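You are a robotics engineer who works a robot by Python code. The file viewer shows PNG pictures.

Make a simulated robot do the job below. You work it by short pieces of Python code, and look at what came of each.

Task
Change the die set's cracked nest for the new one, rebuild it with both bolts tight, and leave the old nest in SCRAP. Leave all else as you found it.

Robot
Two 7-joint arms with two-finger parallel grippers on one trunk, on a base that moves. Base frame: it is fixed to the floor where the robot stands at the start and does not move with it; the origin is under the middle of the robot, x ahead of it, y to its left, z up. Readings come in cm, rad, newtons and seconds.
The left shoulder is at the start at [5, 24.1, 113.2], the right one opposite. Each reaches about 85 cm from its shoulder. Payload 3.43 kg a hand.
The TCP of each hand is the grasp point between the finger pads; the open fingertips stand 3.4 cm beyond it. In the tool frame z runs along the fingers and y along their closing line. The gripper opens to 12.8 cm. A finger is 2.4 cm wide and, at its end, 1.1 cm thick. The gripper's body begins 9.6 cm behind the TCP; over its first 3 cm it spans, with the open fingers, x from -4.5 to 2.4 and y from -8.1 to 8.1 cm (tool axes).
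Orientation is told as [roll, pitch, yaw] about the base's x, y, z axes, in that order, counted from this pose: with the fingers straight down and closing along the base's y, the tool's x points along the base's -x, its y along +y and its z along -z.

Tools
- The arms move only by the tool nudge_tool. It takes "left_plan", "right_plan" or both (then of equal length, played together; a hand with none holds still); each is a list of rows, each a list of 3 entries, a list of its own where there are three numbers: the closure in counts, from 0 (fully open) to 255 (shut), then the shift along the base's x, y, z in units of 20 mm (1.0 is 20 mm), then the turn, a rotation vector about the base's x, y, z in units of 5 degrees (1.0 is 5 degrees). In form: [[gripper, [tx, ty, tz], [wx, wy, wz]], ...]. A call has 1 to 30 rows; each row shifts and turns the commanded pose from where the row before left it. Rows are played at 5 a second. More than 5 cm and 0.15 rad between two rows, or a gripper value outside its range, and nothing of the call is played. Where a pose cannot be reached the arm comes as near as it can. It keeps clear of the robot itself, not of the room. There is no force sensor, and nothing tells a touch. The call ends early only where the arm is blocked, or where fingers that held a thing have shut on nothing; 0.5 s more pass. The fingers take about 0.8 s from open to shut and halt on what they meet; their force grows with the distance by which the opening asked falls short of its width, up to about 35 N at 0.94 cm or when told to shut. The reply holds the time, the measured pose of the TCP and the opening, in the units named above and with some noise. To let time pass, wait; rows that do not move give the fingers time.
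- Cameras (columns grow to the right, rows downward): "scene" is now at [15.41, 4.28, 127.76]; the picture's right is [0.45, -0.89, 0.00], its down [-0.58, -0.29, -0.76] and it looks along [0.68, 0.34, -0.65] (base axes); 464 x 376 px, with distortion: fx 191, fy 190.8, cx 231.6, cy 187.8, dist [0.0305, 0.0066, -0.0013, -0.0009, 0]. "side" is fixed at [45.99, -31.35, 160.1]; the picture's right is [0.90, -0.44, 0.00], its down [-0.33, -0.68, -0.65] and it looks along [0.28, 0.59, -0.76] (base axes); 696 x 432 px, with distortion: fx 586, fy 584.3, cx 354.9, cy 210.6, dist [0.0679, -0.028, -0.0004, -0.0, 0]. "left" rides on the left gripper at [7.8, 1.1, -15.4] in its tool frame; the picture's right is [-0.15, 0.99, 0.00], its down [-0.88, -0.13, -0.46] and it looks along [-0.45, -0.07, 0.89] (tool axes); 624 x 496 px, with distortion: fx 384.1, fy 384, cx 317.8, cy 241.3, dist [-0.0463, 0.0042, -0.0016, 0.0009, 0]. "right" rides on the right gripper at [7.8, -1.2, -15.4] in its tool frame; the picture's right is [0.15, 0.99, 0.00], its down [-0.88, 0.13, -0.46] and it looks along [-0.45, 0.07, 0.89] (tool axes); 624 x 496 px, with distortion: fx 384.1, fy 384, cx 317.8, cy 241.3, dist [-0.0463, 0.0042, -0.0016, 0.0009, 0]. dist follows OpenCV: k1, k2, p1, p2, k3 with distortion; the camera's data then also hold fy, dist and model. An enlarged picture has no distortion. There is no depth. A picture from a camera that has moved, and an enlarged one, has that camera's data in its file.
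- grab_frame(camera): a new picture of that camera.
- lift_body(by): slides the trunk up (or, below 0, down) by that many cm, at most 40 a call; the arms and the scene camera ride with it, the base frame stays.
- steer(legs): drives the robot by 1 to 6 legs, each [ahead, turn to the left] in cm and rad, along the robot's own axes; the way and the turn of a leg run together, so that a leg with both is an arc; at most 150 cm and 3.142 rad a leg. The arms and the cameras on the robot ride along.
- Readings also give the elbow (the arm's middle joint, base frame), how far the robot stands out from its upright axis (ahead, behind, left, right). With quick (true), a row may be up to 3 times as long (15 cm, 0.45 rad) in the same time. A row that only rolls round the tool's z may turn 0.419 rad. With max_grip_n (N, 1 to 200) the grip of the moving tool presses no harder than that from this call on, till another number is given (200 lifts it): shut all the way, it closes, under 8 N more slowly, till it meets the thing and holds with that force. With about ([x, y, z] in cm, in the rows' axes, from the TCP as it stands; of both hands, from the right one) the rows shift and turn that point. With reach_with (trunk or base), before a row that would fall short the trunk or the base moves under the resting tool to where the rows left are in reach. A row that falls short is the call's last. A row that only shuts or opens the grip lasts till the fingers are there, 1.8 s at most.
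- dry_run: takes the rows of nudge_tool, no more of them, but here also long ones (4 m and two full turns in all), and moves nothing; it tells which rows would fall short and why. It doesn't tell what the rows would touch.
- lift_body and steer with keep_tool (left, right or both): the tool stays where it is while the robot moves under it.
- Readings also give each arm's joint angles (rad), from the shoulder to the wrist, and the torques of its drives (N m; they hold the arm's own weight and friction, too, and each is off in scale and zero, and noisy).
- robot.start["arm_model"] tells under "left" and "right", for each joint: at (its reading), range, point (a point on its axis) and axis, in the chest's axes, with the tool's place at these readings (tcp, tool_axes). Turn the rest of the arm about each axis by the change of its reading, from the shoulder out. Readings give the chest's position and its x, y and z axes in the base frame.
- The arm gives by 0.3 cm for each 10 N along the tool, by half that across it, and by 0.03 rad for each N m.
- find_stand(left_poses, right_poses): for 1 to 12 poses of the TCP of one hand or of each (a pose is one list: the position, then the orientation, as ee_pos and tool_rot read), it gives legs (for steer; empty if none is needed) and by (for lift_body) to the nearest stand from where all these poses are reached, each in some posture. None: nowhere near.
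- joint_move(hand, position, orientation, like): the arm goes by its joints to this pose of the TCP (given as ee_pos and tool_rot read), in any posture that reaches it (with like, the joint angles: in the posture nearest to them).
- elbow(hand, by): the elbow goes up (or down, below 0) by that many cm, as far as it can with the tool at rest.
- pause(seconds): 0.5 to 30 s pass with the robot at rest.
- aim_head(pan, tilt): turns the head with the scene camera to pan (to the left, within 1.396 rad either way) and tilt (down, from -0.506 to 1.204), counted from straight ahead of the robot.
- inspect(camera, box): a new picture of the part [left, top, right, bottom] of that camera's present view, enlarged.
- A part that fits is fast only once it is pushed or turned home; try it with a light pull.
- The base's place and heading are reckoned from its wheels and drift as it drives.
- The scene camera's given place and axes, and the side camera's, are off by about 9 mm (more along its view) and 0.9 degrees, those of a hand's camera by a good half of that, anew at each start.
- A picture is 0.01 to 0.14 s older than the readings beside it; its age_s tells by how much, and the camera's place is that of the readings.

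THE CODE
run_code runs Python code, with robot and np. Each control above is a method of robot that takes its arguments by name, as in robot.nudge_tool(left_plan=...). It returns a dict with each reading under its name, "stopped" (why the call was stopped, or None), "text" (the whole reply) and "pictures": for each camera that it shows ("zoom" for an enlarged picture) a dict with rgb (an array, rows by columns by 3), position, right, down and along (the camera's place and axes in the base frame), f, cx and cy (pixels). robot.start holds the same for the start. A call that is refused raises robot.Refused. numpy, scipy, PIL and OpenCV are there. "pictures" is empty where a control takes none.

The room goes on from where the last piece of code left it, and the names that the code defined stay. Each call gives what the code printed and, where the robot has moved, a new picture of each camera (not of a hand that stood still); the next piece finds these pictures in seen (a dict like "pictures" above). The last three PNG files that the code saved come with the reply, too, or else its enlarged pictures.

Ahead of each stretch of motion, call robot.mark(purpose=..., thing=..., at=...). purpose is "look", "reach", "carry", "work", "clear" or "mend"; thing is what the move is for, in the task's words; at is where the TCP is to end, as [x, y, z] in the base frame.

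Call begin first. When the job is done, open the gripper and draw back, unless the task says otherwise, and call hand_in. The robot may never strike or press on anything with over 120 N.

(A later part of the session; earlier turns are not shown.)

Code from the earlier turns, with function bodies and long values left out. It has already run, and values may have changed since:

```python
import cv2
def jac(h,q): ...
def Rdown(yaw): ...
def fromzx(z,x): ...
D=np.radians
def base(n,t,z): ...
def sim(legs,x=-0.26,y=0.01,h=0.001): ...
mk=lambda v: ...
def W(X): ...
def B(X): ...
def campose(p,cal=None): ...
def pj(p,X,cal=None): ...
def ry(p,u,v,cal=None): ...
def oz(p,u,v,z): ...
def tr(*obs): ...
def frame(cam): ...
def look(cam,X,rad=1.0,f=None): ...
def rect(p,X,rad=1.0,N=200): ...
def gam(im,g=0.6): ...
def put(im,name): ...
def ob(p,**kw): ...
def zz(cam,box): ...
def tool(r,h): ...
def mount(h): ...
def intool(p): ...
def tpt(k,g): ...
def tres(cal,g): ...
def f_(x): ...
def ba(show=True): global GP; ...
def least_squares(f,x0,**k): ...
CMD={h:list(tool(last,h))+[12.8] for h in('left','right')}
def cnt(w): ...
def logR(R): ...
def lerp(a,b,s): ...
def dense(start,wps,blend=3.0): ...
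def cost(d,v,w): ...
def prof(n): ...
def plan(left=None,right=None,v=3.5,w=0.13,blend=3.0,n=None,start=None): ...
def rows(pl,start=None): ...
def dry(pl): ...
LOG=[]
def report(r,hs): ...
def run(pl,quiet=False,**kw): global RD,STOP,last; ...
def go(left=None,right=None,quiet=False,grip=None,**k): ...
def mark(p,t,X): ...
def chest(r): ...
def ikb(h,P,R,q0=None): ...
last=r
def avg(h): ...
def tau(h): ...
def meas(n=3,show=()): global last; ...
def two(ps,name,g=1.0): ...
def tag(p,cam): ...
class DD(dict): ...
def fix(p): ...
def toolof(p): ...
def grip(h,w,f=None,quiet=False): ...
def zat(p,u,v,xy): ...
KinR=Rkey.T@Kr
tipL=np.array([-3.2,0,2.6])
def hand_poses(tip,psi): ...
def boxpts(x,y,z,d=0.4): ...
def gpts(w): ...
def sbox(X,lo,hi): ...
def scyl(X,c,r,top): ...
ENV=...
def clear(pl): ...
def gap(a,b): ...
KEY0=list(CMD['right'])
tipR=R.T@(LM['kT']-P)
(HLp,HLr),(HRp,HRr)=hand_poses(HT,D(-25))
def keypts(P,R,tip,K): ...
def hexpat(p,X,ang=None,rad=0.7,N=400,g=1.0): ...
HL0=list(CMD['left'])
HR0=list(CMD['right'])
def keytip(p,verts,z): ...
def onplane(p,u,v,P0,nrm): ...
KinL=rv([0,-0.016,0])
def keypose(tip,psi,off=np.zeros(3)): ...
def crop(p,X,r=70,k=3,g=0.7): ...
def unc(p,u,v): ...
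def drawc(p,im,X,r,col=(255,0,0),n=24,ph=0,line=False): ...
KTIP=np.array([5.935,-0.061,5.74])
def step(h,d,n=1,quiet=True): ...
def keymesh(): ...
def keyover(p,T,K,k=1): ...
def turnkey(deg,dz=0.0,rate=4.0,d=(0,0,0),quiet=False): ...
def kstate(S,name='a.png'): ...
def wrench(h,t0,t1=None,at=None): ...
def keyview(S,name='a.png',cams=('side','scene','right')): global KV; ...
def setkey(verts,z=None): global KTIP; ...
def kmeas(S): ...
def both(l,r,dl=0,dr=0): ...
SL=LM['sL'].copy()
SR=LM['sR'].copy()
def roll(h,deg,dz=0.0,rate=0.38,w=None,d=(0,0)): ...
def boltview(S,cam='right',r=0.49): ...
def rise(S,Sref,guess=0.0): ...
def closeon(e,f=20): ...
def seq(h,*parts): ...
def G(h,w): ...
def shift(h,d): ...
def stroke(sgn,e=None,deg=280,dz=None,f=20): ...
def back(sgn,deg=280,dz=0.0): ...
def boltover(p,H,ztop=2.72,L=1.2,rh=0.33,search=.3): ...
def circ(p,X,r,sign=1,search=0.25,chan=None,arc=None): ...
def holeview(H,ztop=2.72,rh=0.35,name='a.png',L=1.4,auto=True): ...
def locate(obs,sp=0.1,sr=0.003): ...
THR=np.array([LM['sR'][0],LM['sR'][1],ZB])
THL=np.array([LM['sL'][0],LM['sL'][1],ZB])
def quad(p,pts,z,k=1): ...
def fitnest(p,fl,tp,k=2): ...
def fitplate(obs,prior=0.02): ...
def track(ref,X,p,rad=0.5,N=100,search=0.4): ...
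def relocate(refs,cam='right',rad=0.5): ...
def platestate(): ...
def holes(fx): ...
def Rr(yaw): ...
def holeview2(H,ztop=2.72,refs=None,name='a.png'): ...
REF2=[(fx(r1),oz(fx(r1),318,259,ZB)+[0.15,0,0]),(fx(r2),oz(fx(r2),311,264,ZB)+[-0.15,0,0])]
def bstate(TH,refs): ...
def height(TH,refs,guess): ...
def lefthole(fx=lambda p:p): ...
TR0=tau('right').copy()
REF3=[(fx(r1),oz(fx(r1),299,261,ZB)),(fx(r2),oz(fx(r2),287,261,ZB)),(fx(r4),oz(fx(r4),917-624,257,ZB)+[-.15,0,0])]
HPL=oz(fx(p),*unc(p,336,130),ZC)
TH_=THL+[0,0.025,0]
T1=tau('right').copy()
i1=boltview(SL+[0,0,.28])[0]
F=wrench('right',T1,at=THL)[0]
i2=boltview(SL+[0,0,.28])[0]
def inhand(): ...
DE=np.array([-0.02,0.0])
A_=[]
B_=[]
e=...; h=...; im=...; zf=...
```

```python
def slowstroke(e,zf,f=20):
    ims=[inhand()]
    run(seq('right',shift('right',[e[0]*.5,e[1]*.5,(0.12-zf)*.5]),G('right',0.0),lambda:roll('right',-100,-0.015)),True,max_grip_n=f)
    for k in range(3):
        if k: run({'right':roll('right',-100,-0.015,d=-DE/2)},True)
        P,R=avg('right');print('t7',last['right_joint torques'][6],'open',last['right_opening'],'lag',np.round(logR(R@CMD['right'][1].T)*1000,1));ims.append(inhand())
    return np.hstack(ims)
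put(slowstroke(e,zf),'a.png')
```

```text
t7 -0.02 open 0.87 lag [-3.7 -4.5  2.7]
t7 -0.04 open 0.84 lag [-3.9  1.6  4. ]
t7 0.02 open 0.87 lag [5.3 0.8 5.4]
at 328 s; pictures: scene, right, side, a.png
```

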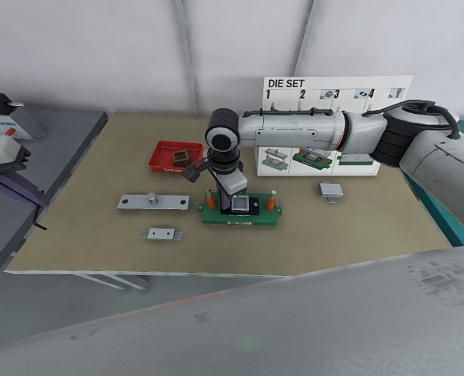

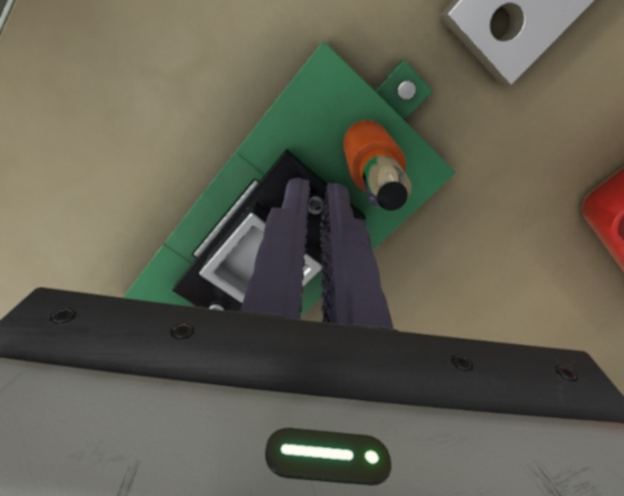

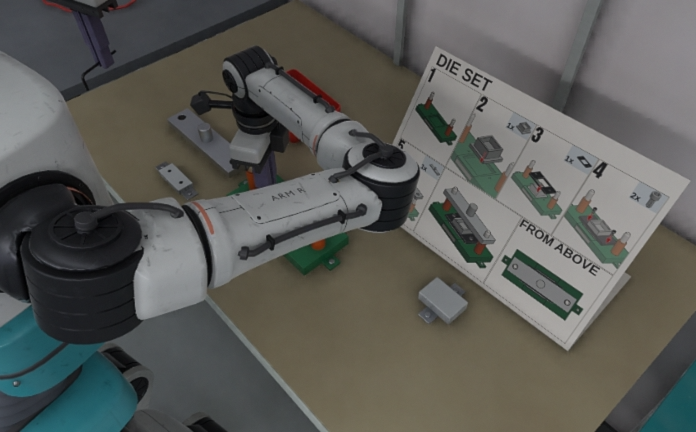

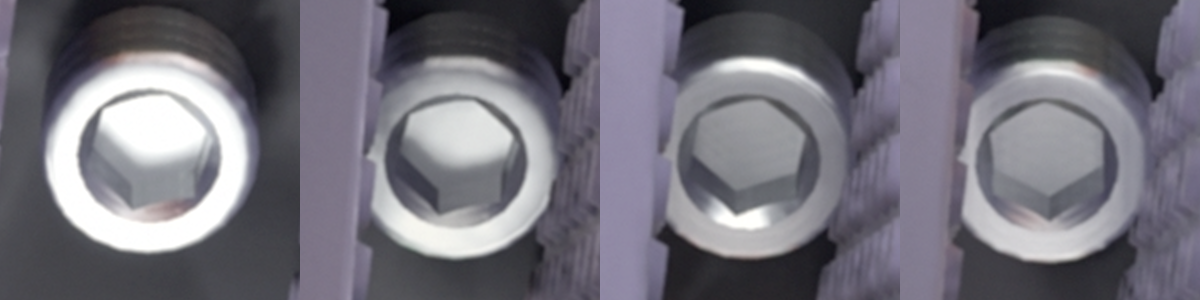

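```python
import inspect as _i
mark('work','left bolt',CMD['right'][0])
back(-1,300,0.05)
h,e,zf,hx,fx=height(THL,REF3,0.05)
put(hx,'a.png');print(CMD['right'], last['right_joint angles'])
```

```text
locate res [-0.4  0.1  0.2  0.3  0.3 -0.5] tool [72.024 18.24  84.547] -cmd [ 0.162 -0.002  0.001] [-2.5 -5.6  3.1]
   rise 0.050 fingertip over plate 0.17 axis - hand [0.01 0.03]
[array([71.862, 18.242, 84.547]), array([[ 0.457,  0.89 ,  0.003],
       [ 0.89 , -0.457,  0.002],
       [ 0.003,  0.002, -1.   ]]), 1.5] [1.503, 0.36, -1.82, 1.682, 1.464, -1.307, -2.676]
at 332 s; pictures: scene, right, side, a.png
```

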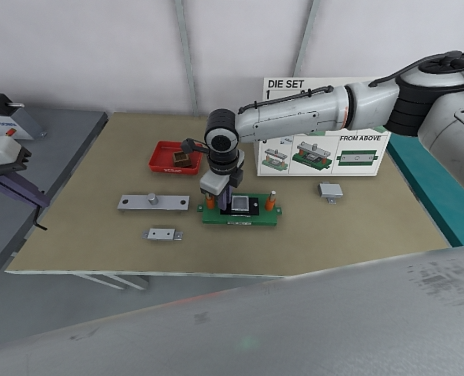

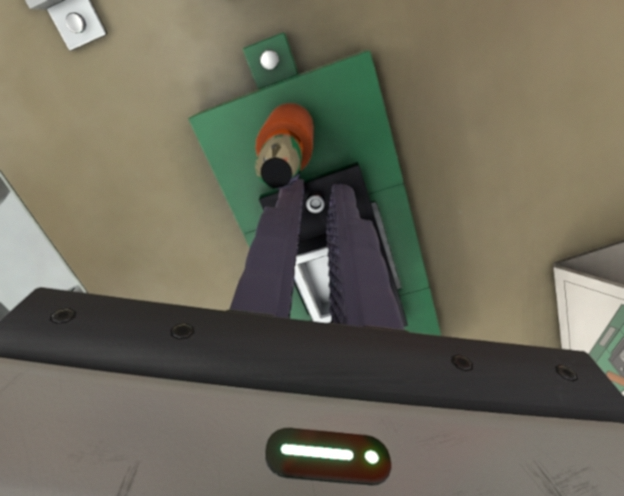

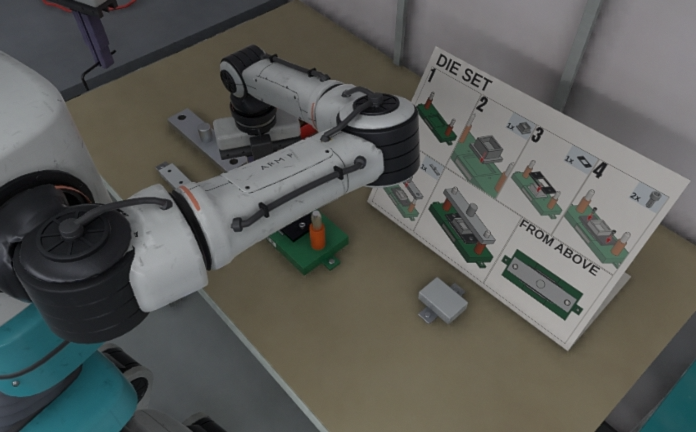

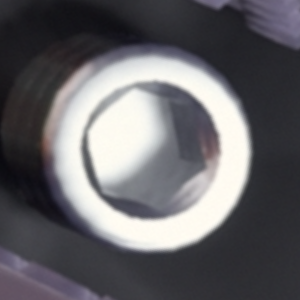

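```python
m=slowstroke(e,zf);put(m,'a.png')
```

```text
t7 0.0 open 0.91 lag [-7.9 -0.1 -0.3]
t7 0.0 open 0.91 lag [1.1 3.6 3. ]
t7 0.0 open 0.89 lag [3.1 0.5 0.4]
at 340 s; pictures: scene, right, side, a.png
```

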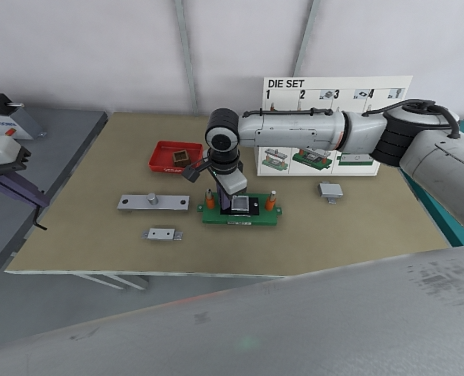

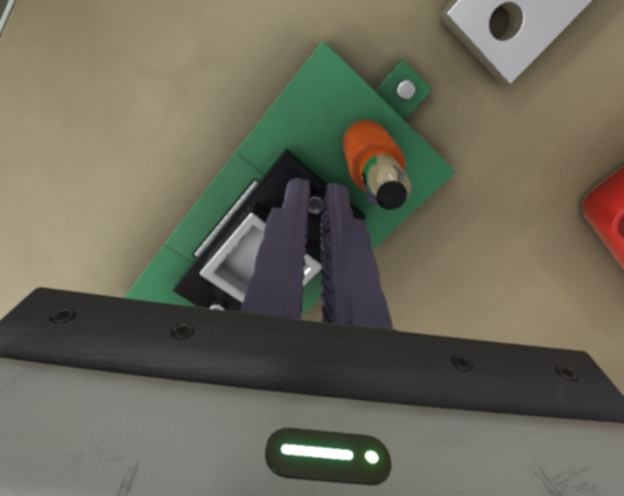

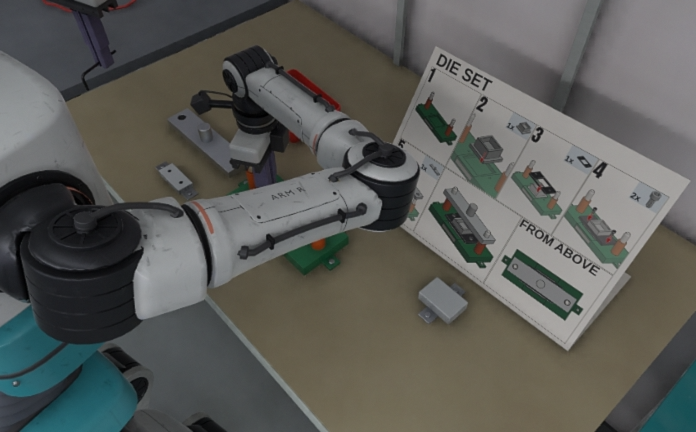

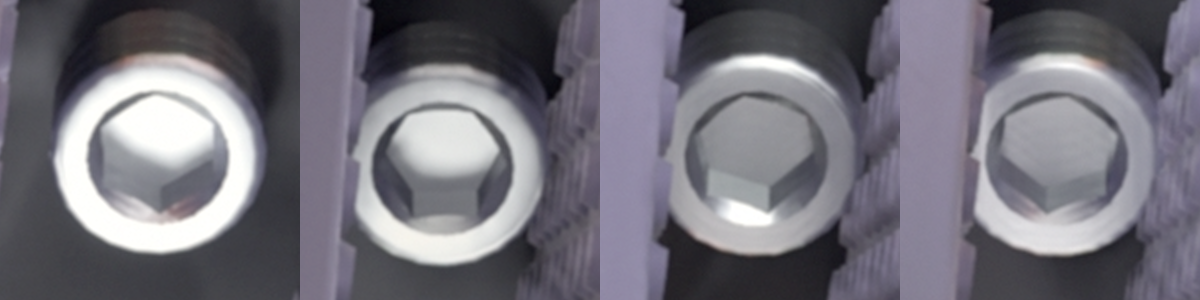

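```python
S=np.array([THL[0],THL[1],81.543])
v=look('right',S,1);C=circ(v,S,.318,sign=-1,search=.3)[0];print(C)
put(np.hstack([hexpat(v,C,N=400,g=.7),cv2.resize(hx,(400,400))]),'a.png')
print(last['right_joint angles'], last['right_joint torques'])
print(DE,THR,THL,SL,SR)
# earlier right-bolt start poses
for i,(c,r) in enumerate(LOG):
    P,R,w=c['right']
    if np.linalg.norm(P[:2]-THR[:2])<1 : print(i,r['t'],np.round(P,2),round(np.degrees(np.arctan2(-R[1,0],-R[0,0])),1),w,np.round(r['right_joint angles'],2))
```

```text
[72.076 18.247 81.543]
[1.292, 0.389, -1.559, 1.681, 1.304, -1.499, 2.517] [12.19, 0.02, 5.69, 2.29, 0.53, -0.29, 0.0]
[-0.02  0.  ] [72.085  8.856 80.13 ] [72.059 18.268 80.13 ] [72.07  18.267 81.548] [72.093  8.861 81.543]
40 69.0 [72.09  8.85 85.4 ] -55.0 1.5 [ 1.4   0.68 -1.69  1.9   1.37 -1.4   2.42]
41 69.7 [72.17  8.85 84.59] -55.0 1.5 [ 1.38  0.68 -1.69  1.89  1.35 -1.39  2.42]
42 70.7 [72.17  8.85 84.59] -55.0 0 [ 1.38  0.68 -1.7   1.89  1.36 -1.39  2.42]
43 74.3 [72.17  8.85 84.67] -135.0 0 [ 1.58  0.64 -1.93  1.9   1.46 -1.23 -2.44]
44 74.8 [72.17  8.85 84.67] -135.0 1.5 [ 1.58  0.64 -1.93  1.89  1.46 -1.23 -2.44]
45 78.5 [72.12  8.8  84.67] -55.0 1.5 [ 1.37  0.68 -1.68  1.89  1.35 -1.4   2.41]
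46 83.3 [71.99  8.81 84.75] -135.0 0.0 [ 1.56  0.64 -1.91  1.9   1.45 -1.25 -2.43]
47 87.5 [72.06  8.83 84.75] -55.0 1.5 [ 1.39  0.68 -1.69  1.89  1.36 -1.39  2.42]
48 91.7 [71.99  8.81 84.83] -135.0 0.0 [ 1.57  0.64 -1.92  1.9   1.45 -1.24 -2.44]
49 95.8 [72.06  8.83 84.83] -55.0 1.5 [ 1.4   0.68 -1.71  1.9   1.36 -1.38  2.42]
50 100.4 [72.06  8.8  84.91] -135.0 0.0 [ 1.58  0.64 -1.92  1.89  1.46 -1.24 -2.44]
51 100.7 [72.06  8.8  85.16] -135.0 0.0 [ 1.58  0.64 -1.92  1.89  1.47 -1.24 -2.44]
52 104.9 [72.13  8.82 84.91] -55.0 1.5 [ 1.4   0.68 -1.71  1.89  1.37 -1.38  2.42]
53 109.6 [72.01  8.85 85.16] -135.0 0.0 [ 1.58  0.65 -1.92  1.9   1.46 -1.24 -2.44]
54 113.6 [72.08  8.87 84.65] -55.0 1.5 [ 1.38  0.67 -1.69  1.89  1.35 -1.39  2.43]
55 117.9 [72.04  8.73 84.9 ] -135.0 0.0 [ 1.58  0.64 -1.93  1.9   1.45 -1.23 -2.43]
56 118.5 [72.04  8.73 85.7 ] -135.0 0.0 [ 1.59  0.65 -1.92  1.91  1.47 -1.25 -2.43]
117 243.4 [71.85  8.79 85.82] -122.2 0.0 [ 1.54  0.66 -1.85  1.91  1.44 -1.3  -2.66]
118 244.1 [71.85  8.79 85.37] -122.2 0.0 [ 1.53  0.66 -1.85  1.91  1.43 -1.29 -2.66]
119 245.0 [71.94  8.76 84.88] -122.2 0.0 [ 1.52  0.66 -1.86  1.9   1.42 -1.28 -2.67]
120 245.4 [71.91  8.75 84.8 ] -122.2 0.0 [ 1.52  0.66 -1.86  1.91  1.42 -1.28 -2.66]
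121 245.9 [71.91  8.76 84.46] -122.2 0.0 [ 1.51  0.66 -1.86  1.9   1.42 -1.28 -2.66]
122 249.9 [71.97  8.76 84.34] -62.2 0.0 [ 1.24  0.69 -1.53  1.89  1.28 -1.48  2.51]
123 250.6 [71.97  8.76 84.59] -62.2 0.0 [ 1.24  0.69 -1.53  1.89  1.28 -1.48  2.51]
124 255.0 [71.92  8.76 84.44] -122.2 1.5 [ 1.51  0.66 -1.86  1.9   1.41 -1.28 -2.66]
125 259.5 [71.98  8.76 84.36] -62.2 0.0 [ 1.25  0.69 -1.54  1.9   1.28 -1.48  2.52]
126 263.9 [71.92  8.76 84.39] -122.2 1.5 [ 1.51  0.66 -1.86  1.9   1.4  -1.27 -2.66]
127 268.3 [71.98  8.76 84.3 ] -62.2 0.0 [ 1.25  0.69 -1.54  1.89  1.28 -1.48  2.52]
128 272.7 [71.92  8.76 84.44] -122.2 1.5 [ 1.52  0.66 -1.88  1.9   1.42 -1.26 -2.66]
at 340 s; pictures: a.png
```

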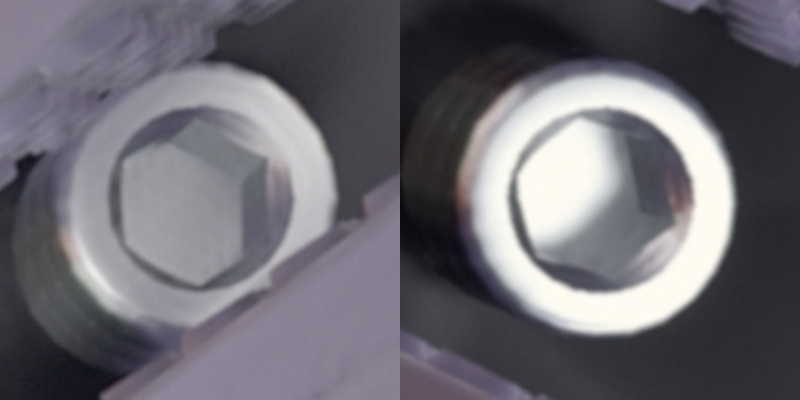

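```python
P,R,w=CMD['right']
tgt=np.array([71.92,8.78,84.55])
st={'left':CMD['left'],'right':[P,R,1.5]}
pl=plan(right=[(P+[0,0,3.0],R,1.5),(tgt+[0,0,3.0],R,1.5),(tgt,R,1.5)],n=22,blend=1.0,start=st)
ang=238-np.degrees(np.arctan2(-R[1,0],-R[0,0]))
s=prof(22)
rows_=[[P,R,1.5]]+[[p[0],Rr(238-ang*(1-si)),1.5] for p,si in zip(pl['right'],s)]
pl={'right':rows_}
print(ang,np.diff(np.r_[0,s]).max()*D(ang))
for p in rows_: print(np.round(p[0],2),end=' ')
print();clear(pl);dry(pl);print(ENV.keys())
```

```text
295.17172884144276 0.2711430803730047
[71.89 18.26 84.47] [71.89 18.26 84.67] [71.89 18.26 85.06] [71.89 18.26 85.64] [71.89 18.26 86.41] [71.89 18.07 87.15] [71.89 17.4  87.47] [71.89 16.62 87.49] [71.89 15.85 87.49] [71.9  15.07 87.5 ] [71.9  14.3  87.51] [71.9  13.52 87.51] [71.91 12.75 87.52] [71.91 11.97 87.52] [71.91 11.2  87.53] [71.91 10.42 87.54] [71.92  9.65 87.54] [71.92  8.97 87.22] [71.92  8.78 86.49] [71.92  8.78 85.71] [71.92  8.78 85.13] [71.92  8.78 84.74] [71.92  8.78 84.55] 
right {'table': 2.99, 'base': 0.94, 'postL': 0.43, 'postR': 0.36, 'nest': -0.04}
dry 23 every row is in reach
dict_keys(['table', 'base', 'postL', 'postR', 'block', 'top', 'sheet', 'tray', 'nest'])
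at 340 s; pictures: scene, side
```

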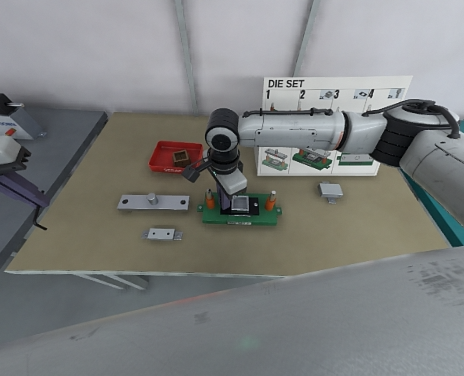

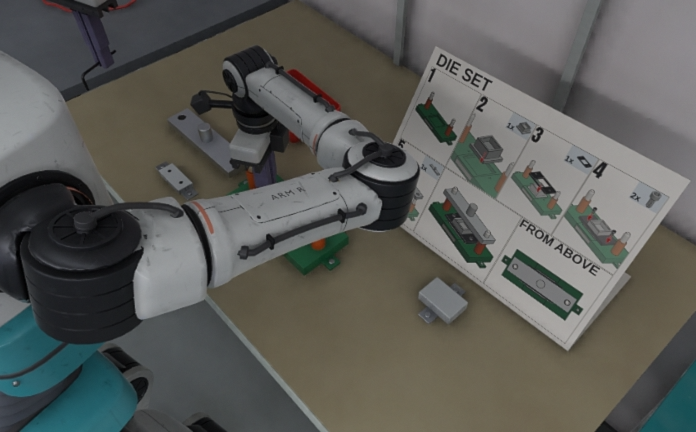

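```python
tgt=np.array([71.92,8.78,85.5])
pl=plan(right=[(P+[0,0,3.0],R,1.5),(np.r_[tgt[:2],87.5],R,1.5),(tgt,R,1.5)],n=19,blend=1.0,start=st)
s=prof(19)
rows_=[[P,R,1.5]]+[[p[0],Rr(238-ang*(1-si)),1.5] for p,si in zip(pl['right'],s)]
pl={'right':rows_}
for p in rows_:
    X=gpts(p[2])@p[1].T+p[0]+[.14,.05,0];print(np.round(p[0],2),{k:round(float(ENV[k](X).min()),2) for k in ('postL','postR','nest')})
print(np.diff(np.r_[0,s]).max()*D(ang))
for i in range(128,136): print(i,LOG[i][1]['t'],np.round(LOG[i][0]['right'][0],2),LOG[i][1]['right_joint angles'][6])
```

```text
[71.89 18.26 84.47] {'postL': 0.92, 'postR': 8.34, 'nest': 0.2}
[71.89 18.26 84.69] {'postL': 0.72, 'postR': 8.1, 'nest': 0.14}
[71.89 18.26 85.12] {'postL': 0.39, 'postR': 7.64, 'nest': 0.04}
[71.89 18.26 85.76] {'postL': 0.45, 'postR': 7.69, 'nest': 0.01}
[71.89 18.25 86.62] {'postL': 0.73, 'postR': 8.82, 'nest': 0.71}
[71.89 17.85 87.34] {'postL': 1.18, 'postR': 9.38, 'nest': 1.41}
[71.89 17.02 87.48] {'postL': 1.7, 'postR': 8.68, 'nest': 1.55}
[71.89 16.16 87.48] {'postL': 2.72, 'postR': 7.94, 'nest': 1.56}
[71.9  15.31 87.48] {'postL': 4.03, 'postR': 7.56, 'nest': 1.56}
[71.9  14.45 87.48] {'postL': 5.4, 'postR': 7.24, 'nest': 1.56}
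[71.9  13.59 87.49] {'postL': 6.24, 'postR': 6.38, 'nest': 1.56}
[71.91 12.73 87.49] {'postL': 6.57, 'postR': 5.01, 'nest': 1.56}
[71.91 11.88 87.49] {'postL': 6.96, 'postR': 3.68, 'nest': 1.56}
[71.91 11.02 87.49] {'postL': 7.69, 'postR': 2.68, 'nest': 1.57}
[71.91 10.16 87.5 ] {'postL': 8.81, 'postR': 2.13, 'nest': 1.57}
[71.92  9.31 87.42] {'postL': 9.39, 'postR': 1.22, 'nest': 1.5}
[71.92  8.81 86.78] {'postL': 9.24, 'postR': 0.46, 'nest': 0.87}
[71.92  8.78 86.14] {'postL': 9.63, 'postR': 0.71, 'nest': 0.23}
[71.92  8.78 85.71] {'postL': 9.91, 'postR': 0.96, 'nest': 0.14}
[71.92  8.78 85.5 ] {'postL': 10.02, 'postR': 1.06, 'nest': 0.21}
0.32198240794294275
128 272.7 [71.92  8.76 84.44] -2.663
129 276.3 [62.77 37.54 83.55] -2.197
130 276.8 [62.72 37.6  82.77] -2.201
131 277.8 [62.72 37.6  82.77] -2.201
132 281.5 [71.8  18.21 86.17] -2.665
133 282.1 [71.83 18.32 85.82] -2.667
134 282.8 [71.82 18.31 85.42] -2.667
135 283.3 [71.87 18.33 85.07] -2.67
at 340 s; pictures: none, as the robot has not moved
```

```python
n=15;s=prof(n)
A=np.r_[P[:2],87.4];Bq=np.r_[tgt[:2],87.4]
rows_=[[P,R,1.5],[P+[0,0,0.7],R,1.5],[P+[0,0,2.0],R,1.5]]
rows_+=[[A+(Bq-A)*si,Rr(238-ang*(1-si)),1.5] for si in s]
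rows_[-1][0]=rows_[-1][0]-[0,0,0.4]
rows_+=[[tgt+[0,0,0.5],Rr(238),1.5],[tgt,Rr(238),1.5]]
pl={'right':rows_};print(np.diff(np.r_[0,s]).max()*D(ang));clear(pl)
mark('reach','right bolt',[71.92,8.78,84.5])
try:
    run(pl)
    im,d,v=boltview(np.r_[THR[:2],81.7]);put(im,'a.png')
except robot.Refused as ex: print('refused',ex)
```

```text
0.42930987725725717
right {'table': 2.99, 'base': 0.94, 'postL': 0.87, 'postR': 0.95, 'nest': 0.15}
refused row 5 steps farther than a row can; nothing moved
at 340 s; pictures: scene, side
```

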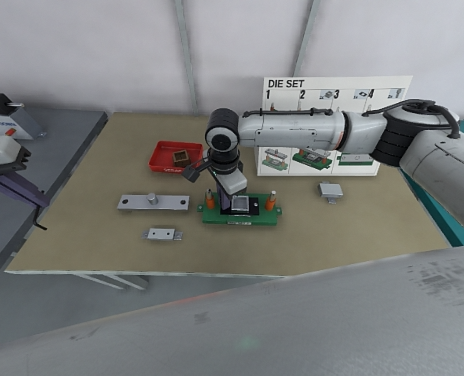

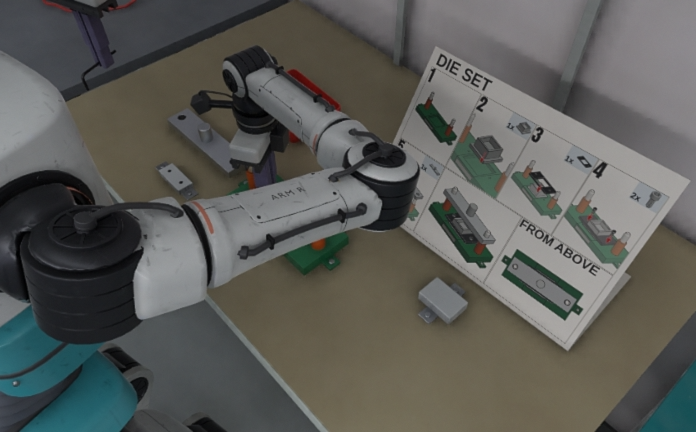

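```python
n=19;s=prof(n)
rows_=[[P,R,1.5],[P+[0,0,0.7],R,1.5],[P+[0,0,2.0],R,1.5]]
rows_+=[[A+(Bq-A)*si,Rr(238-ang*(1-si)),1.5] for si in s]
rows_[-1][0]=rows_[-1][0]-[0,0,0.3]
rows_+=[[tgt+[0,0,0.9],Rr(238),1.5],[tgt+[0,0,0.3],Rr(238),1.5],[tgt,Rr(238),1.5]]
pl={'right':rows_};print(np.round(np.diff(np.r_[0,s])*D(ang),2));clear(pl)
try:
    run(pl)
except robot.Refused as ex:
    print('refused',ex);run(pl,quick=True)
im,d,v=boltview(np.r_[THR[:2],81.7]);put(im,'a.png')
```

```text
[0.08 0.16 0.24 0.32 0.32 0.32 0.32 0.32 0.32 0.32 0.32 0.32 0.32 0.32 0.32 0.32 0.24 0.16 0.08]
right {'table': 2.99, 'base': 0.94, 'postL': 0.87, 'postR': 0.95, 'nest': 0.15}
refused row 5 steps farther than a row can; nothing moved
right t 345.5 P [71.845  8.681 85.49 ] dP [-0.075 -0.099 -0.01 ] dR mrad [ 4.  -4.3  1.8] open 1.43 
   q [1.491, 0.681, -1.785, 1.922, 1.412, -1.339, -2.669] tau [12.1, 0.27, 5.55, 0.63, -0.05, -0.07, 0.0]
  bolt in tool [ 0.14 -0.02  3.79] world [0.06 0.13 0.  ] score 8.7
at 346 s; pictures: scene, right, side, a.png
```

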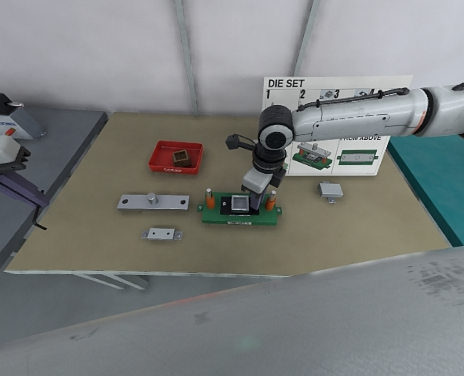

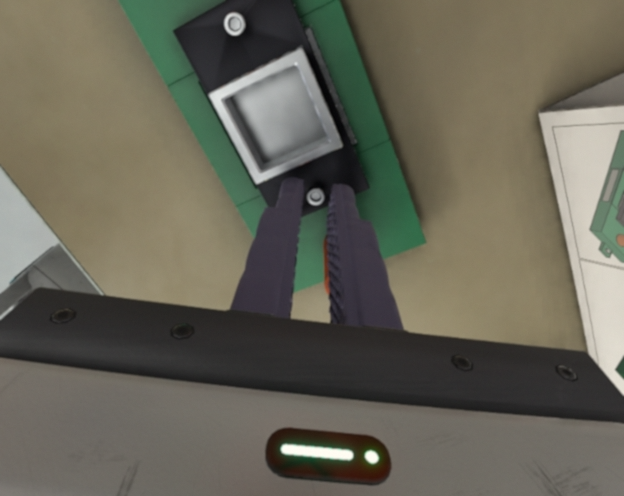

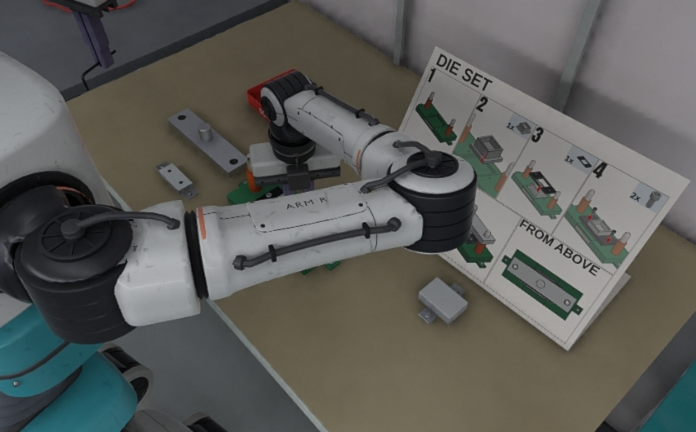

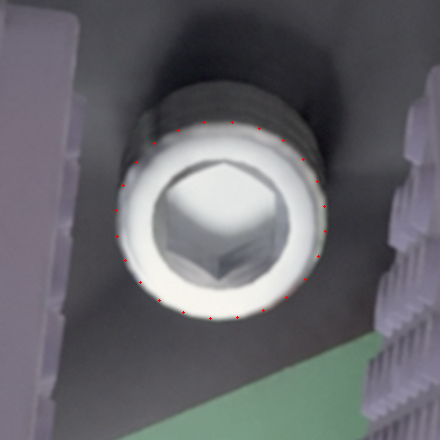

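```python
go(right=[(np.array([71.93,8.80,84.55]),)],n=2,quiet=True)
h,e,zf,hx,fx=height(THR,REF2,0.15);put(hx,'a.png')
```

```text
locate res [-0.4 -0.1  0.2 -0.2] tool [71.988  8.811 84.507] -cmd [ 0.058  0.011 -0.043] [ 3.4 -3.7  1.6]
   rise -0.028 fingertip over plate 0.13 axis - hand [0.07 0.03]
at 346 s; pictures: scene, right, side, a.png
```

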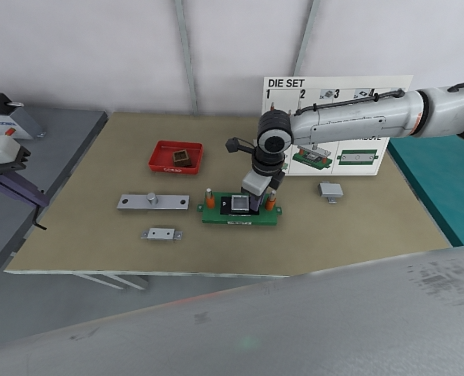

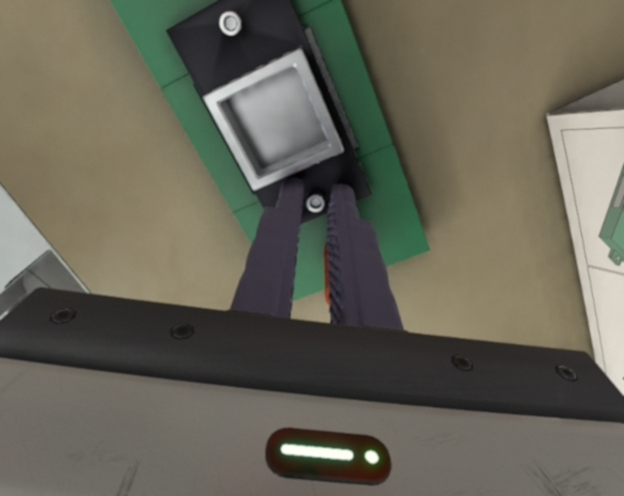

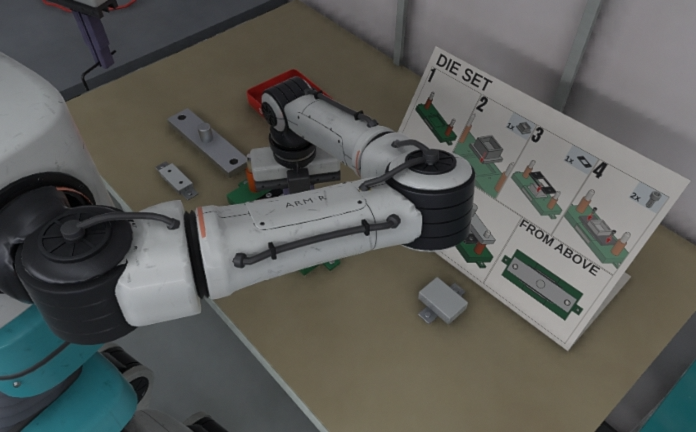

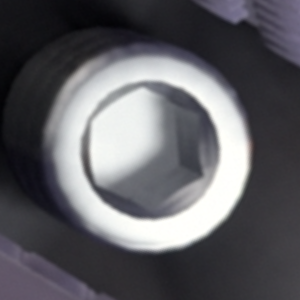

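```python
mark('work','right bolt',CMD['right'][0])
m=slowstroke(e,zf)
S=np.array([THR[0],THR[1],81.6])
v=look('right',S,1);C=circ(v,S,.318,sign=-1,search=.3)[0];print(C)
put(np.hstack([m,hexpat(v,C,N=300,g=.7)]),'a.png')
```

```text
t7 0.0 open 0.85 lag [-1.1  4.1 -2. ]
t7 -0.01 open 0.85 lag [ 5.8  1.6 -4.7]
t7 -0.02 open 0.85 lag [ 2.3 -5.   0.6]
[72.08   8.822 81.6  ]
at 353 s; pictures: scene, right, side, a.png
```

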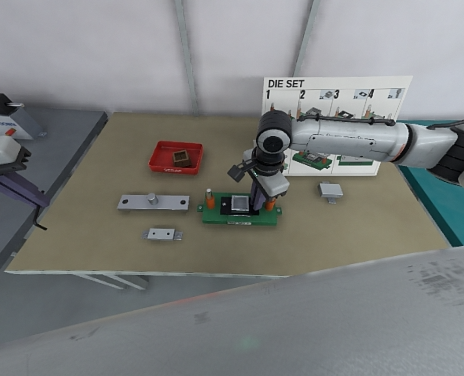

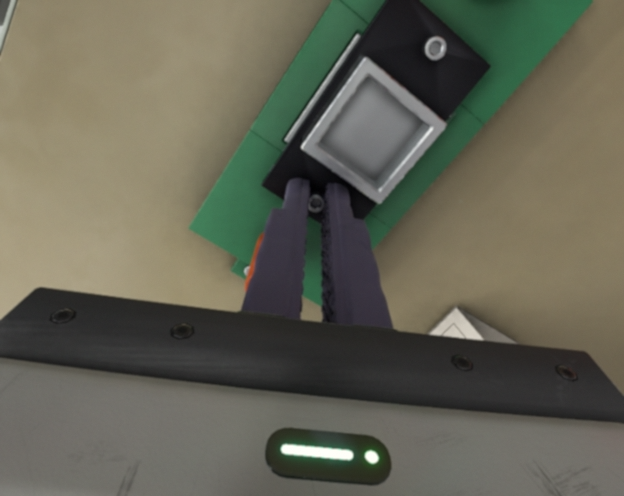

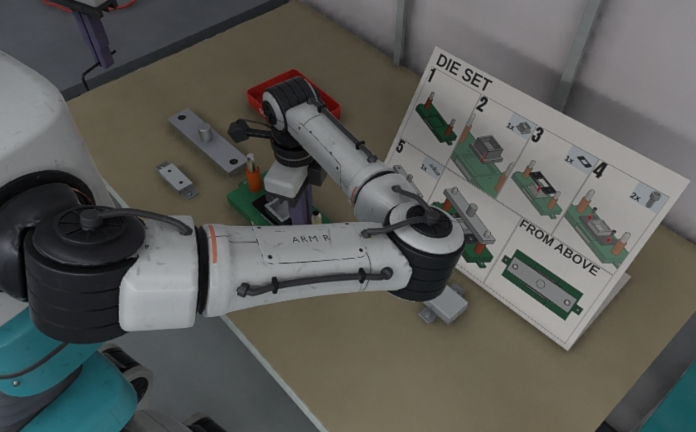

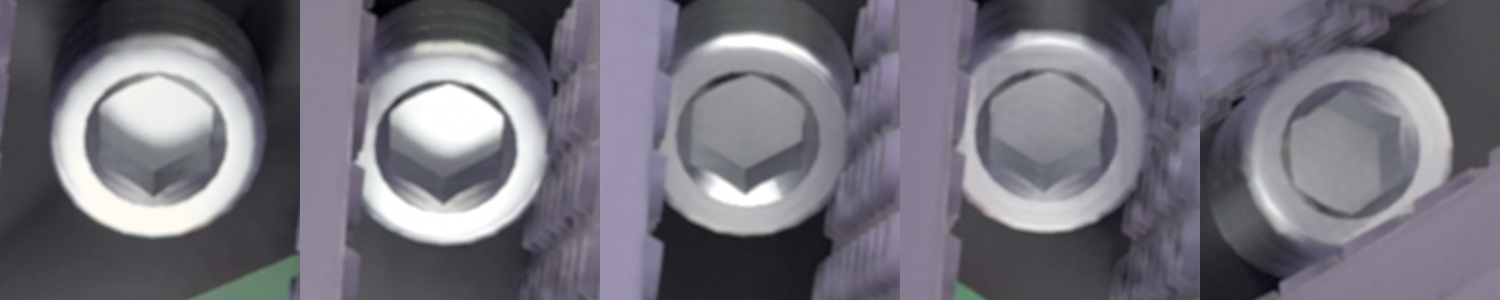

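```python
back(-1,300,0.05)
h,e,zf,hx,fx=height(THR,REF2,0.0)
m=slowstroke(e,zf)
v=look('right',S,1);C=circ(v,S,.318,sign=-1,search=.3)[0];print(C)
put(np.hstack([m,hexpat(v,C,N=300,g=.7)]),'a.png')
```

```text
locate res [ 0.1 -0.2 -0.1 -0. ] tool [72.015  8.788 84.516] -cmd [ 0.049 -0.026 -0.032] [ -3.8 -10.    6.3]
   rise -0.114 fingertip over plate 0.14 axis - hand [0.03 0.07]
t7 -0.01 open 0.84 lag [-4.4  0.4 -3. ]
t7 0.02 open 0.84 lag [5.9 3.  1.3]
t7 0.0 open 0.84 lag [ 1.8 -1.9  0.6]
[72.01   8.852 81.6  ]
at 365 s; pictures: scene, side, a.png
```

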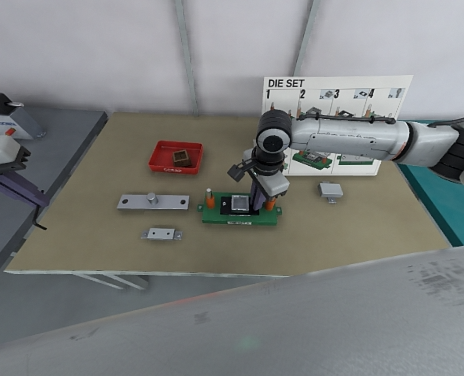

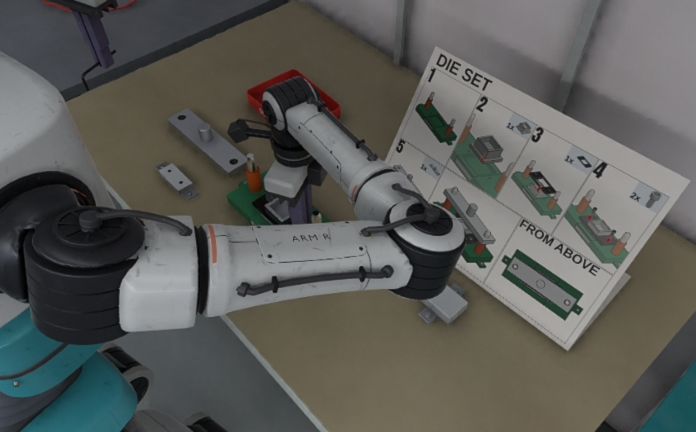

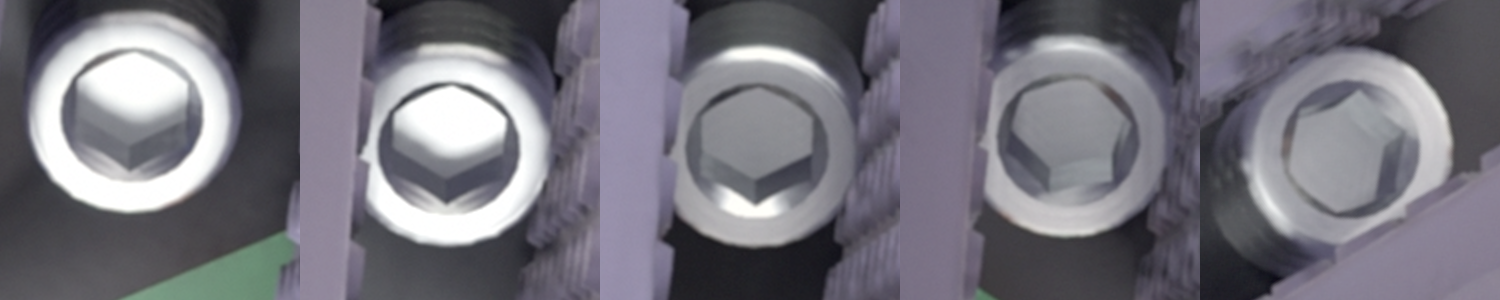

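```python
yaw=lambda R:round(np.degrees(np.arctan2(-R[1,0],-R[0,0])),1)
for i,(c,r) in enumerate(LOG[:42]):
    P,R,w=c['left'];P2,R2,w2=c['right']
    print(i,r['t'],'L',np.round(P,2),yaw(R),round(float(w),2),'tip',np.round(P+R@KTIP,2),'| R',np.round(P2,2),yaw(R2),np.round(R2[:,2],2),round(float(w2),2),'q7',r['right_joint angles'][6],r['right_opening'])
print(HR0,HL0,KEY0,KinL,KinR,tipL,tipR)
print(last['left_joint angles'],last['left_opening'])
v=look('left',CMD['left'][0]+CMD['left'][1]@KTIP,1);KV=v;P,R=toolof(v);T=P+R@KTIP
im=crop(v,T,r=80,k=4);drawc(v,im,T,0.2887,(0,255,0),6,D(20),True);put(im,'a.png')
put(frame('left')['rgb'],'b.png')
```

```text
0 11.6 L [ 55.92  69.97 102.95] 12.7 12.8 tip [50.09 68.69 97.26] | R [ 72. -18.  95.] 52.6 [ 0.24 -0.45 -0.86] 3.0 q7 0.26 2.93
1 19.4 L [72.2  13.55 90.3 ] -0.0 4.0 tip [66.23 13.58 84.62] | R [ 72. -18.  95.] 52.6 [ 0.24 -0.45 -0.86] 3.0 q7 0.265 2.93
2 20.4 L [72.12 13.44 90.3 ] -0.0 2.8 tip [66.15 13.47 84.62] | R [ 72. -18.  95.] 52.6 [ 0.24 -0.45 -0.86] 3.0 q7 0.265 2.93
3 21.0 L [72.12 13.44 90.3 ] -0.0 0.0 tip [66.15 13.47 84.62] | R [ 72. -18.  95.] 52.6 [ 0.24 -0.45 -0.86] 3.0 q7 0.265 2.93
4 22.2 L [72.12 13.44 91.5 ] -0.0 0.0 tip [66.15 13.47 85.82] | R [ 72. -18.  95.] 52.6 [ 0.24 -0.45 -0.86] 3.0 q7 0.264 2.93
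5 24.1 L [72.12 13.44 95.8 ] -0.0 0.0 tip [66.15 13.47 90.12] | R [ 72. -18.  95.] 52.6 [ 0.24 -0.45 -0.86] 3.0 q7 0.264 2.93
6 26.5 L [74.  54.  84.2] -0.0 0.0 tip [68.03 54.03 78.52] | R [ 72. -18.  95.] 52.6 [ 0.24 -0.45 -0.86] 3.0 q7 0.262 2.93
7 29.1 L [68.5 24.  99. ] -25.0 2.2 tip [63.1  26.55 93.32] | R [76.46 -7.35 83.95] 73.9 [ 0.43 -0.5  -0.75] 1.5 q7 0.323 1.6
8 30.2 L [68.5 24.  99. ] -25.0 2.2 tip [63.1  26.55 93.32] | R [77.66 -8.54 82.23] 73.9 [ 0.43 -0.5  -0.75] 1.5 q7 0.293 1.6
9 31.0 L [68.5 24.  99. ] -25.0 2.2 tip [63.1  26.55 93.32] | R [77.66 -8.54 82.23] 73.9 [ 0.43 -0.5  -0.75] 0.0 q7 0.304 0.4
10 36.2 L [67.1  15.35 99.1 ] -25.0 2.2 tip [61.7  17.9  93.42] | R [70.27 11.62 94.68] 1.6 [-0.14  0.89 -0.43] 0.0 q7 0.384 0.4
11 37.4 L [67.07 15.3  95.77] -25.0 1.6 tip [61.67 17.85 90.09] | R [70.27 11.62 94.68] 1.6 [-0.14  0.89 -0.43] 0.0 q7 0.386 0.4
12 38.1 L [67.07 15.3  95.77] -25.0 0.0 tip [61.67 17.85 90.09] | R [70.27 11.62 94.68] 1.6 [-0.14  0.89 -0.43] 0.0 q7 0.384 0.4
13 38.9 L [67.07 15.3  95.77] -25.0 0.0 tip [61.67 17.85 90.09] | R [70.27 11.62 94.68] 1.6 [-0.14  0.89 -0.43] 1.4 q7 0.389 1.42
14 41.2 L [67.07 15.3  95.77] -25.0 0.0 tip [61.67 17.85 90.09] | R [70.77 -4.38 96.68] 1.6 [-0.14  0.89 -0.43] 1.4 q7 0.086 1.42
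15 43.5 L [75.13 13.15 87.5 ] -60.0 0.0 tip [72.13 18.41 81.92] | R [70.77 -4.38 96.68] 1.6 [-0.14  0.89 -0.43] 1.4 q7 0.084 1.42
16 43.9 L [75.09 13.04 87.3 ] -60.0 0.0 tip [72.09 18.3  81.72] | R [70.77 -4.38 96.68] 1.6 [-0.14  0.89 -0.43] 1.4 q7 0.084 1.42
17 44.4 L [75.14 13.04 87.22] -60.0 0.0 tip [72.14 18.3  81.64] | R [70.77 -4.38 96.68] 1.6 [-0.14  0.89 -0.43] 1.4 q7 0.084 1.42
18 45.0 L [75.12 13.05 86.97] -60.0 0.0 tip [72.12 18.31 81.39] | R [70.77 -4.38 96.68] 1.6 [-0.14  0.89 -0.43] 1.4 q7 0.084 1.42
19 45.7 L [75.11 13.05 86.72] -60.0 0.0 tip [72.11 18.32 81.14] | R [70.77 -4.38 96.68] 1.6 [-0.14  0.89 -0.43] 1.4 q7 0.084 1.42
20 47.0 L [75.8  13.53 86.64] -52.0 0.0 tip [72.09 18.32 81.06] | R [70.77 -4.38 96.68] 1.6 [-0.14  0.89 -0.43] 1.4 q7 0.082 1.42
21 48.1 L [76.42 14.1  86.64] -44.0 0.0 tip [72.08 18.33 81.06] | R [70.77 -4.38 96.68] 1.6 [-0.14  0.89 -0.43] 1.4 q7 0.084 1.42
22 50.4 L [78.07 18.3  86.7 ] 0.0 0.0 tip [72.01 18.33 81.12] | R [70.77 -4.38 96.68] 1.6 [-0.14  0.89 -0.43] 1.4 q7 0.086 1.42
23 53.7 L [75.02 14.1  87.45] 60.0 0.0 tip [71.97  8.87 81.86] | R [70.77 -4.38 96.68] 1.6 [-0.14  0.89 -0.43] 1.4 q7 0.082 1.42
24 54.4 L [75.12 14.16 87.09] 60.0 0.0 tip [72.06  8.92 81.5 ] | R [70.77 -4.38 96.68] 1.6 [-0.14  0.89 -0.43] 1.4 q7 0.082 1.42
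25 54.9 L [75.12 14.2  86.99] 60.0 0.0 tip [72.06  8.97 81.4 ] | R [70.77 -4.38 96.68] 1.6 [-0.14  0.89 -0.43] 1.4 q7 0.082 1.42
26 55.6 L [75.12 14.19 86.72] 60.0 0.0 tip [72.07  8.96 81.13] | R [70.77 -4.38 96.68] 1.6 [-0.14  0.89 -0.43] 1.4 q7 0.082 1.42
27 56.2 L [74.94 14.29 86.69] 62.0 0.0 tip [72.07  8.96 81.1 ] | R [70.77 -4.38 96.68] 1.6 [-0.14  0.89 -0.43] 1.4 q7 0.082 1.42
28 56.7 L [74.75 14.39 86.69] 64.0 0.0 tip [72.07  8.96 81.1 ] | R [70.77 -4.38 96.68] 1.6 [-0.14  0.89 -0.43] 1.4 q7 0.082 1.42
29 57.2 L [74.56 14.48 86.69] 66.0 0.0 tip [72.07  8.96 81.1 ] | R [70.77 -4.38 96.68] 1.6 [-0.14  0.89 -0.43] 1.4 q7 0.082 1.42
30 57.8 L [74.37 14.56 86.69] 68.0 0.0 tip [72.07  8.96 81.1 ] | R [70.77 -4.38 96.68] 1.6 [-0.14  0.89 -0.43] 1.4 q7 0.082 1.42
31 58.5 L [74.17 14.64 86.69] 70.0 0.0 tip [72.07  8.96 81.1 ] | R [70.77 -4.38 96.68] 1.6 [-0.14  0.89 -0.43] 1.4 q7 0.082 1.42
32 59.2 L [73.92 14.73 86.69] 72.5 0.0 tip [72.07  8.96 81.1 ] | R [70.77 -4.38 96.68] 1.6 [-0.14  0.89 -0.43] 1.4 q7 0.082 1.42
33 59.8 L [73.67 14.8  86.69] 75.0 0.0 tip [72.07  8.96 81.1 ] | R [70.77 -4.38 96.68] 1.6 [-0.14  0.89 -0.43] 1.4 q7 0.082 1.42
34 60.4 L [73.41 14.87 86.69] 77.5 0.0 tip [72.07  8.96 81.1 ] | R [70.77 -4.38 96.68] 1.6 [-0.14  0.89 -0.43] 1.4 q7 0.08 1.42
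35 60.9 L [73.15 14.92 86.69] 80.0 0.0 tip [72.07  8.96 81.1 ] | R [70.77 -4.38 96.68] 1.6 [-0.14  0.89 -0.43] 1.4 q7 0.082 1.42
36 61.4 L [72.89 14.96 86.69] 82.5 0.0 tip [72.07  8.96 81.1 ] | R [70.77 -4.38 96.68] 1.6 [-0.14  0.89 -0.43] 1.4 q7 0.082 1.42
37 62.2 L [72.63 14.99 86.69] 85.0 0.0 tip [72.07  8.96 81.1 ] | R [70.77 -4.38 96.68] 1.6 [-0.14  0.89 -0.43] 1.4 q7 0.082 1.42
38 63.5 L [70.53 14.82 86.71] 105.0 0.0 tip [72.07  8.96 81.12] | R [70.77 -4.38 96.68] 1.6 [-0.14  0.89 -0.43] 1.4 q7 0.087 1.42
39 65.1 L [70.53 14.82 96.21] 85.0 0.0 tip [69.98  8.87 90.53] | R [70.77 -4.38 96.68] 1.6 [-0.14  0.89 -0.43] 1.4 q7 0.089 1.42
40 69.0 L [66. 62. 92.] 20.0 0.0 tip [60.38 59.99 86.32] | R [72.09  8.85 85.4 ] -55.0 [ 0.  0. -1.] 1.5 q7 2.421 1.42
41 69.7 L [66. 62. 92.] 20.0 0.0 tip [60.38 59.99 86.32] | R [72.17  8.85 84.59] -55.0 [ 0.  0. -1.] 1.5 q7 2.417 1.42
[array([70.269, 11.622, 94.679]), array([[-0.968,  0.211, -0.136],
       [-0.026,  0.453,  0.891],
       [ 0.25 ,  0.866, -0.433]]), np.float64(0.0)] [array([67.069, 15.298, 95.77 ]), array([[-0.906,  0.423,  0.   ],
       [ 0.423,  0.906, -0.   ],
       [ 0.   ,  0.   , -1.   ]]), 0] [array([77.662, -8.537, 82.23 ]), array([[-0.25 , -0.866,  0.433],
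       [-0.866,  0.   , -0.5  ],
       [ 0.433, -0.5  , -0.75 ]]), 0] [[ 1.    -0.    -0.016]
 [ 0.     1.    -0.   ]
 [ 0.016  0.     1.   ]] [[ 0.866 -0.433 -0.25 ]
 [-0.     0.5   -0.866]
 [ 0.5    0.75   0.433]] [-3.2  0.   2.6] [-0.097  0.     2.666]
[1.932, 1.082, -2.149, 1.651, 1.726, -1.302, 0.634] 0.38
at 365 s; pictures: a.png, b.png
```

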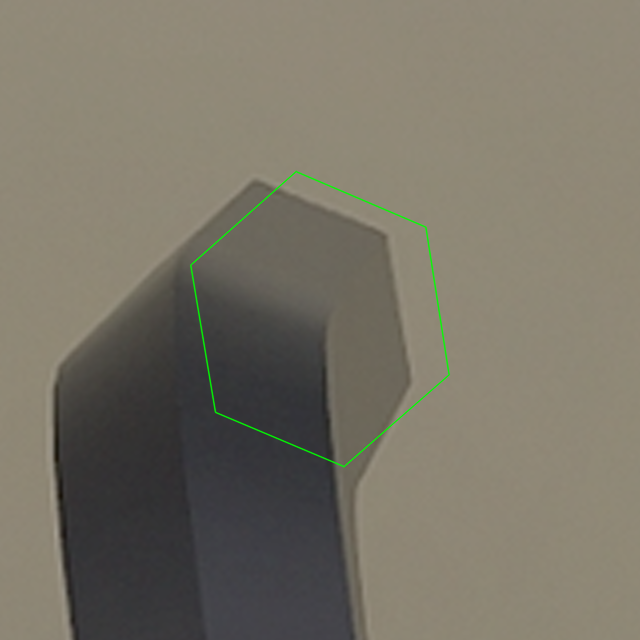

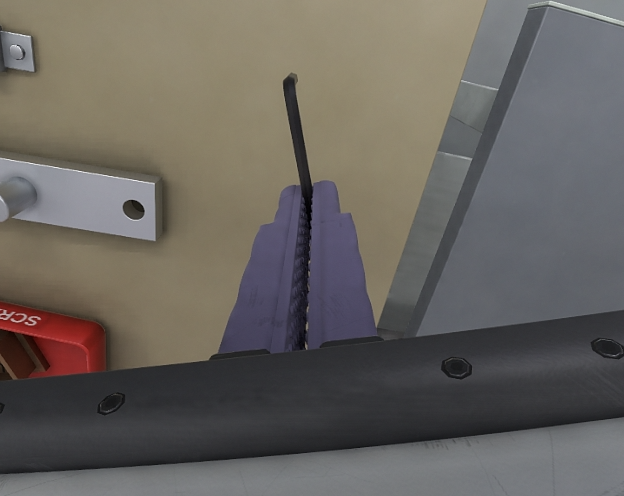

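```python
setkey([(255,178),(386,234),(411,383)])
S=np.array([THR[0],THR[1],81.55])
v=look('right',S,1);C=circ(v,S,.318,sign=-1,search=.3)[0]
put(np.hstack([hexpat(v,C,ang=D(42),rad=.55,N=500,g=.7),hexpat(v,C-[0,0,.05],ang=D(42),rad=.55,N=500,g=.7)]),'a.png')
offL=np.array([0.03,-0.03,0.05])
P,R,w=CMD['right']
st={'left':CMD['left'],'right':[P,R,1.5]}
PARKR=np.array([70.77,-4.38,96.68])
rr=[[P,R,1.5]]+plan(right=[(P+[0,0,9.5],R,1.5),(PARKR,HRr,1.4)],start=st,blend=2.0)['right']
Pk,Rk=keypose([72.08,8.86,82.1],D(102),offL)
ll=plan(left=[(np.array([66,45,96.5]),Rdown(D(50)),0.0),(np.r_[Pk[:2],96.5],Rk,0.0),(Pk,Rk,0.0)],blend=2.0)['left']
print(len(rr),len(ll))
pl=both(ll,rr,dl=6);clear(pl);dry(pl)
print([gap(a,b) for a,b in zip(pl['left'],pl['right'])])
def keyclear(ps):
    out=[]
    for p in ps:
        K=np.array([KTIP*[1,1,0]+[0,0,z] for z in np.linspace(2.3,5.7,8)]+[[x,0,2.3] for x in np.linspace(-3.25,6,20)])@p[1].T+p[0]
        d={k:float(ENV[k](K).min())-.3 for k in ENV};k=min(d,key=d.get);out.append((k,round(d[k],1)))
    print(out)
keyclear(pl['left'])
```

```text
KTIP [ 5.967 -0.053  5.68 ]
18 20
left {'nest': 1.7}
right {'table': 3.0, 'base': 0.95, 'postR': 1.11, 'nest': 0.26}
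dry 26 every row is in reach
[33.63, 33.62, 33.62, 33.61, 33.83, 36.39, 38.39, 39.8, 40.61, 40.41, 38.56, 36.85, 34.98, 32.18, 29.55, 26.97, 24.46, 22.03, 19.77, 17.56, 15.51, 12.97, 10.27, 8.13, 6.83, 6.24]
[('table', 7.9), ('table', 7.9), ('table', 7.9), ('table', 7.9), ('table', 7.9), ('table', 7.9), ('table', 8.1), ('table', 8.6), ('table', 9.2), ('table', 10.0), ('table', 10.9), ('table', 11.7), ('top', 12.2), ('top', 12.1), ('top', 11.7), ('postL', 8.6), ('postL', 5.8), ('postL', 4.1), ('postL', 4.5), ('postL', 5.8), ('postL', 5.8), ('postR', 3.8), ('postR', 3.0), ('nest', 2.6), ('nest', 1.9), ('base', 1.6)]
at 365 s; pictures: scene, side, a.png
```

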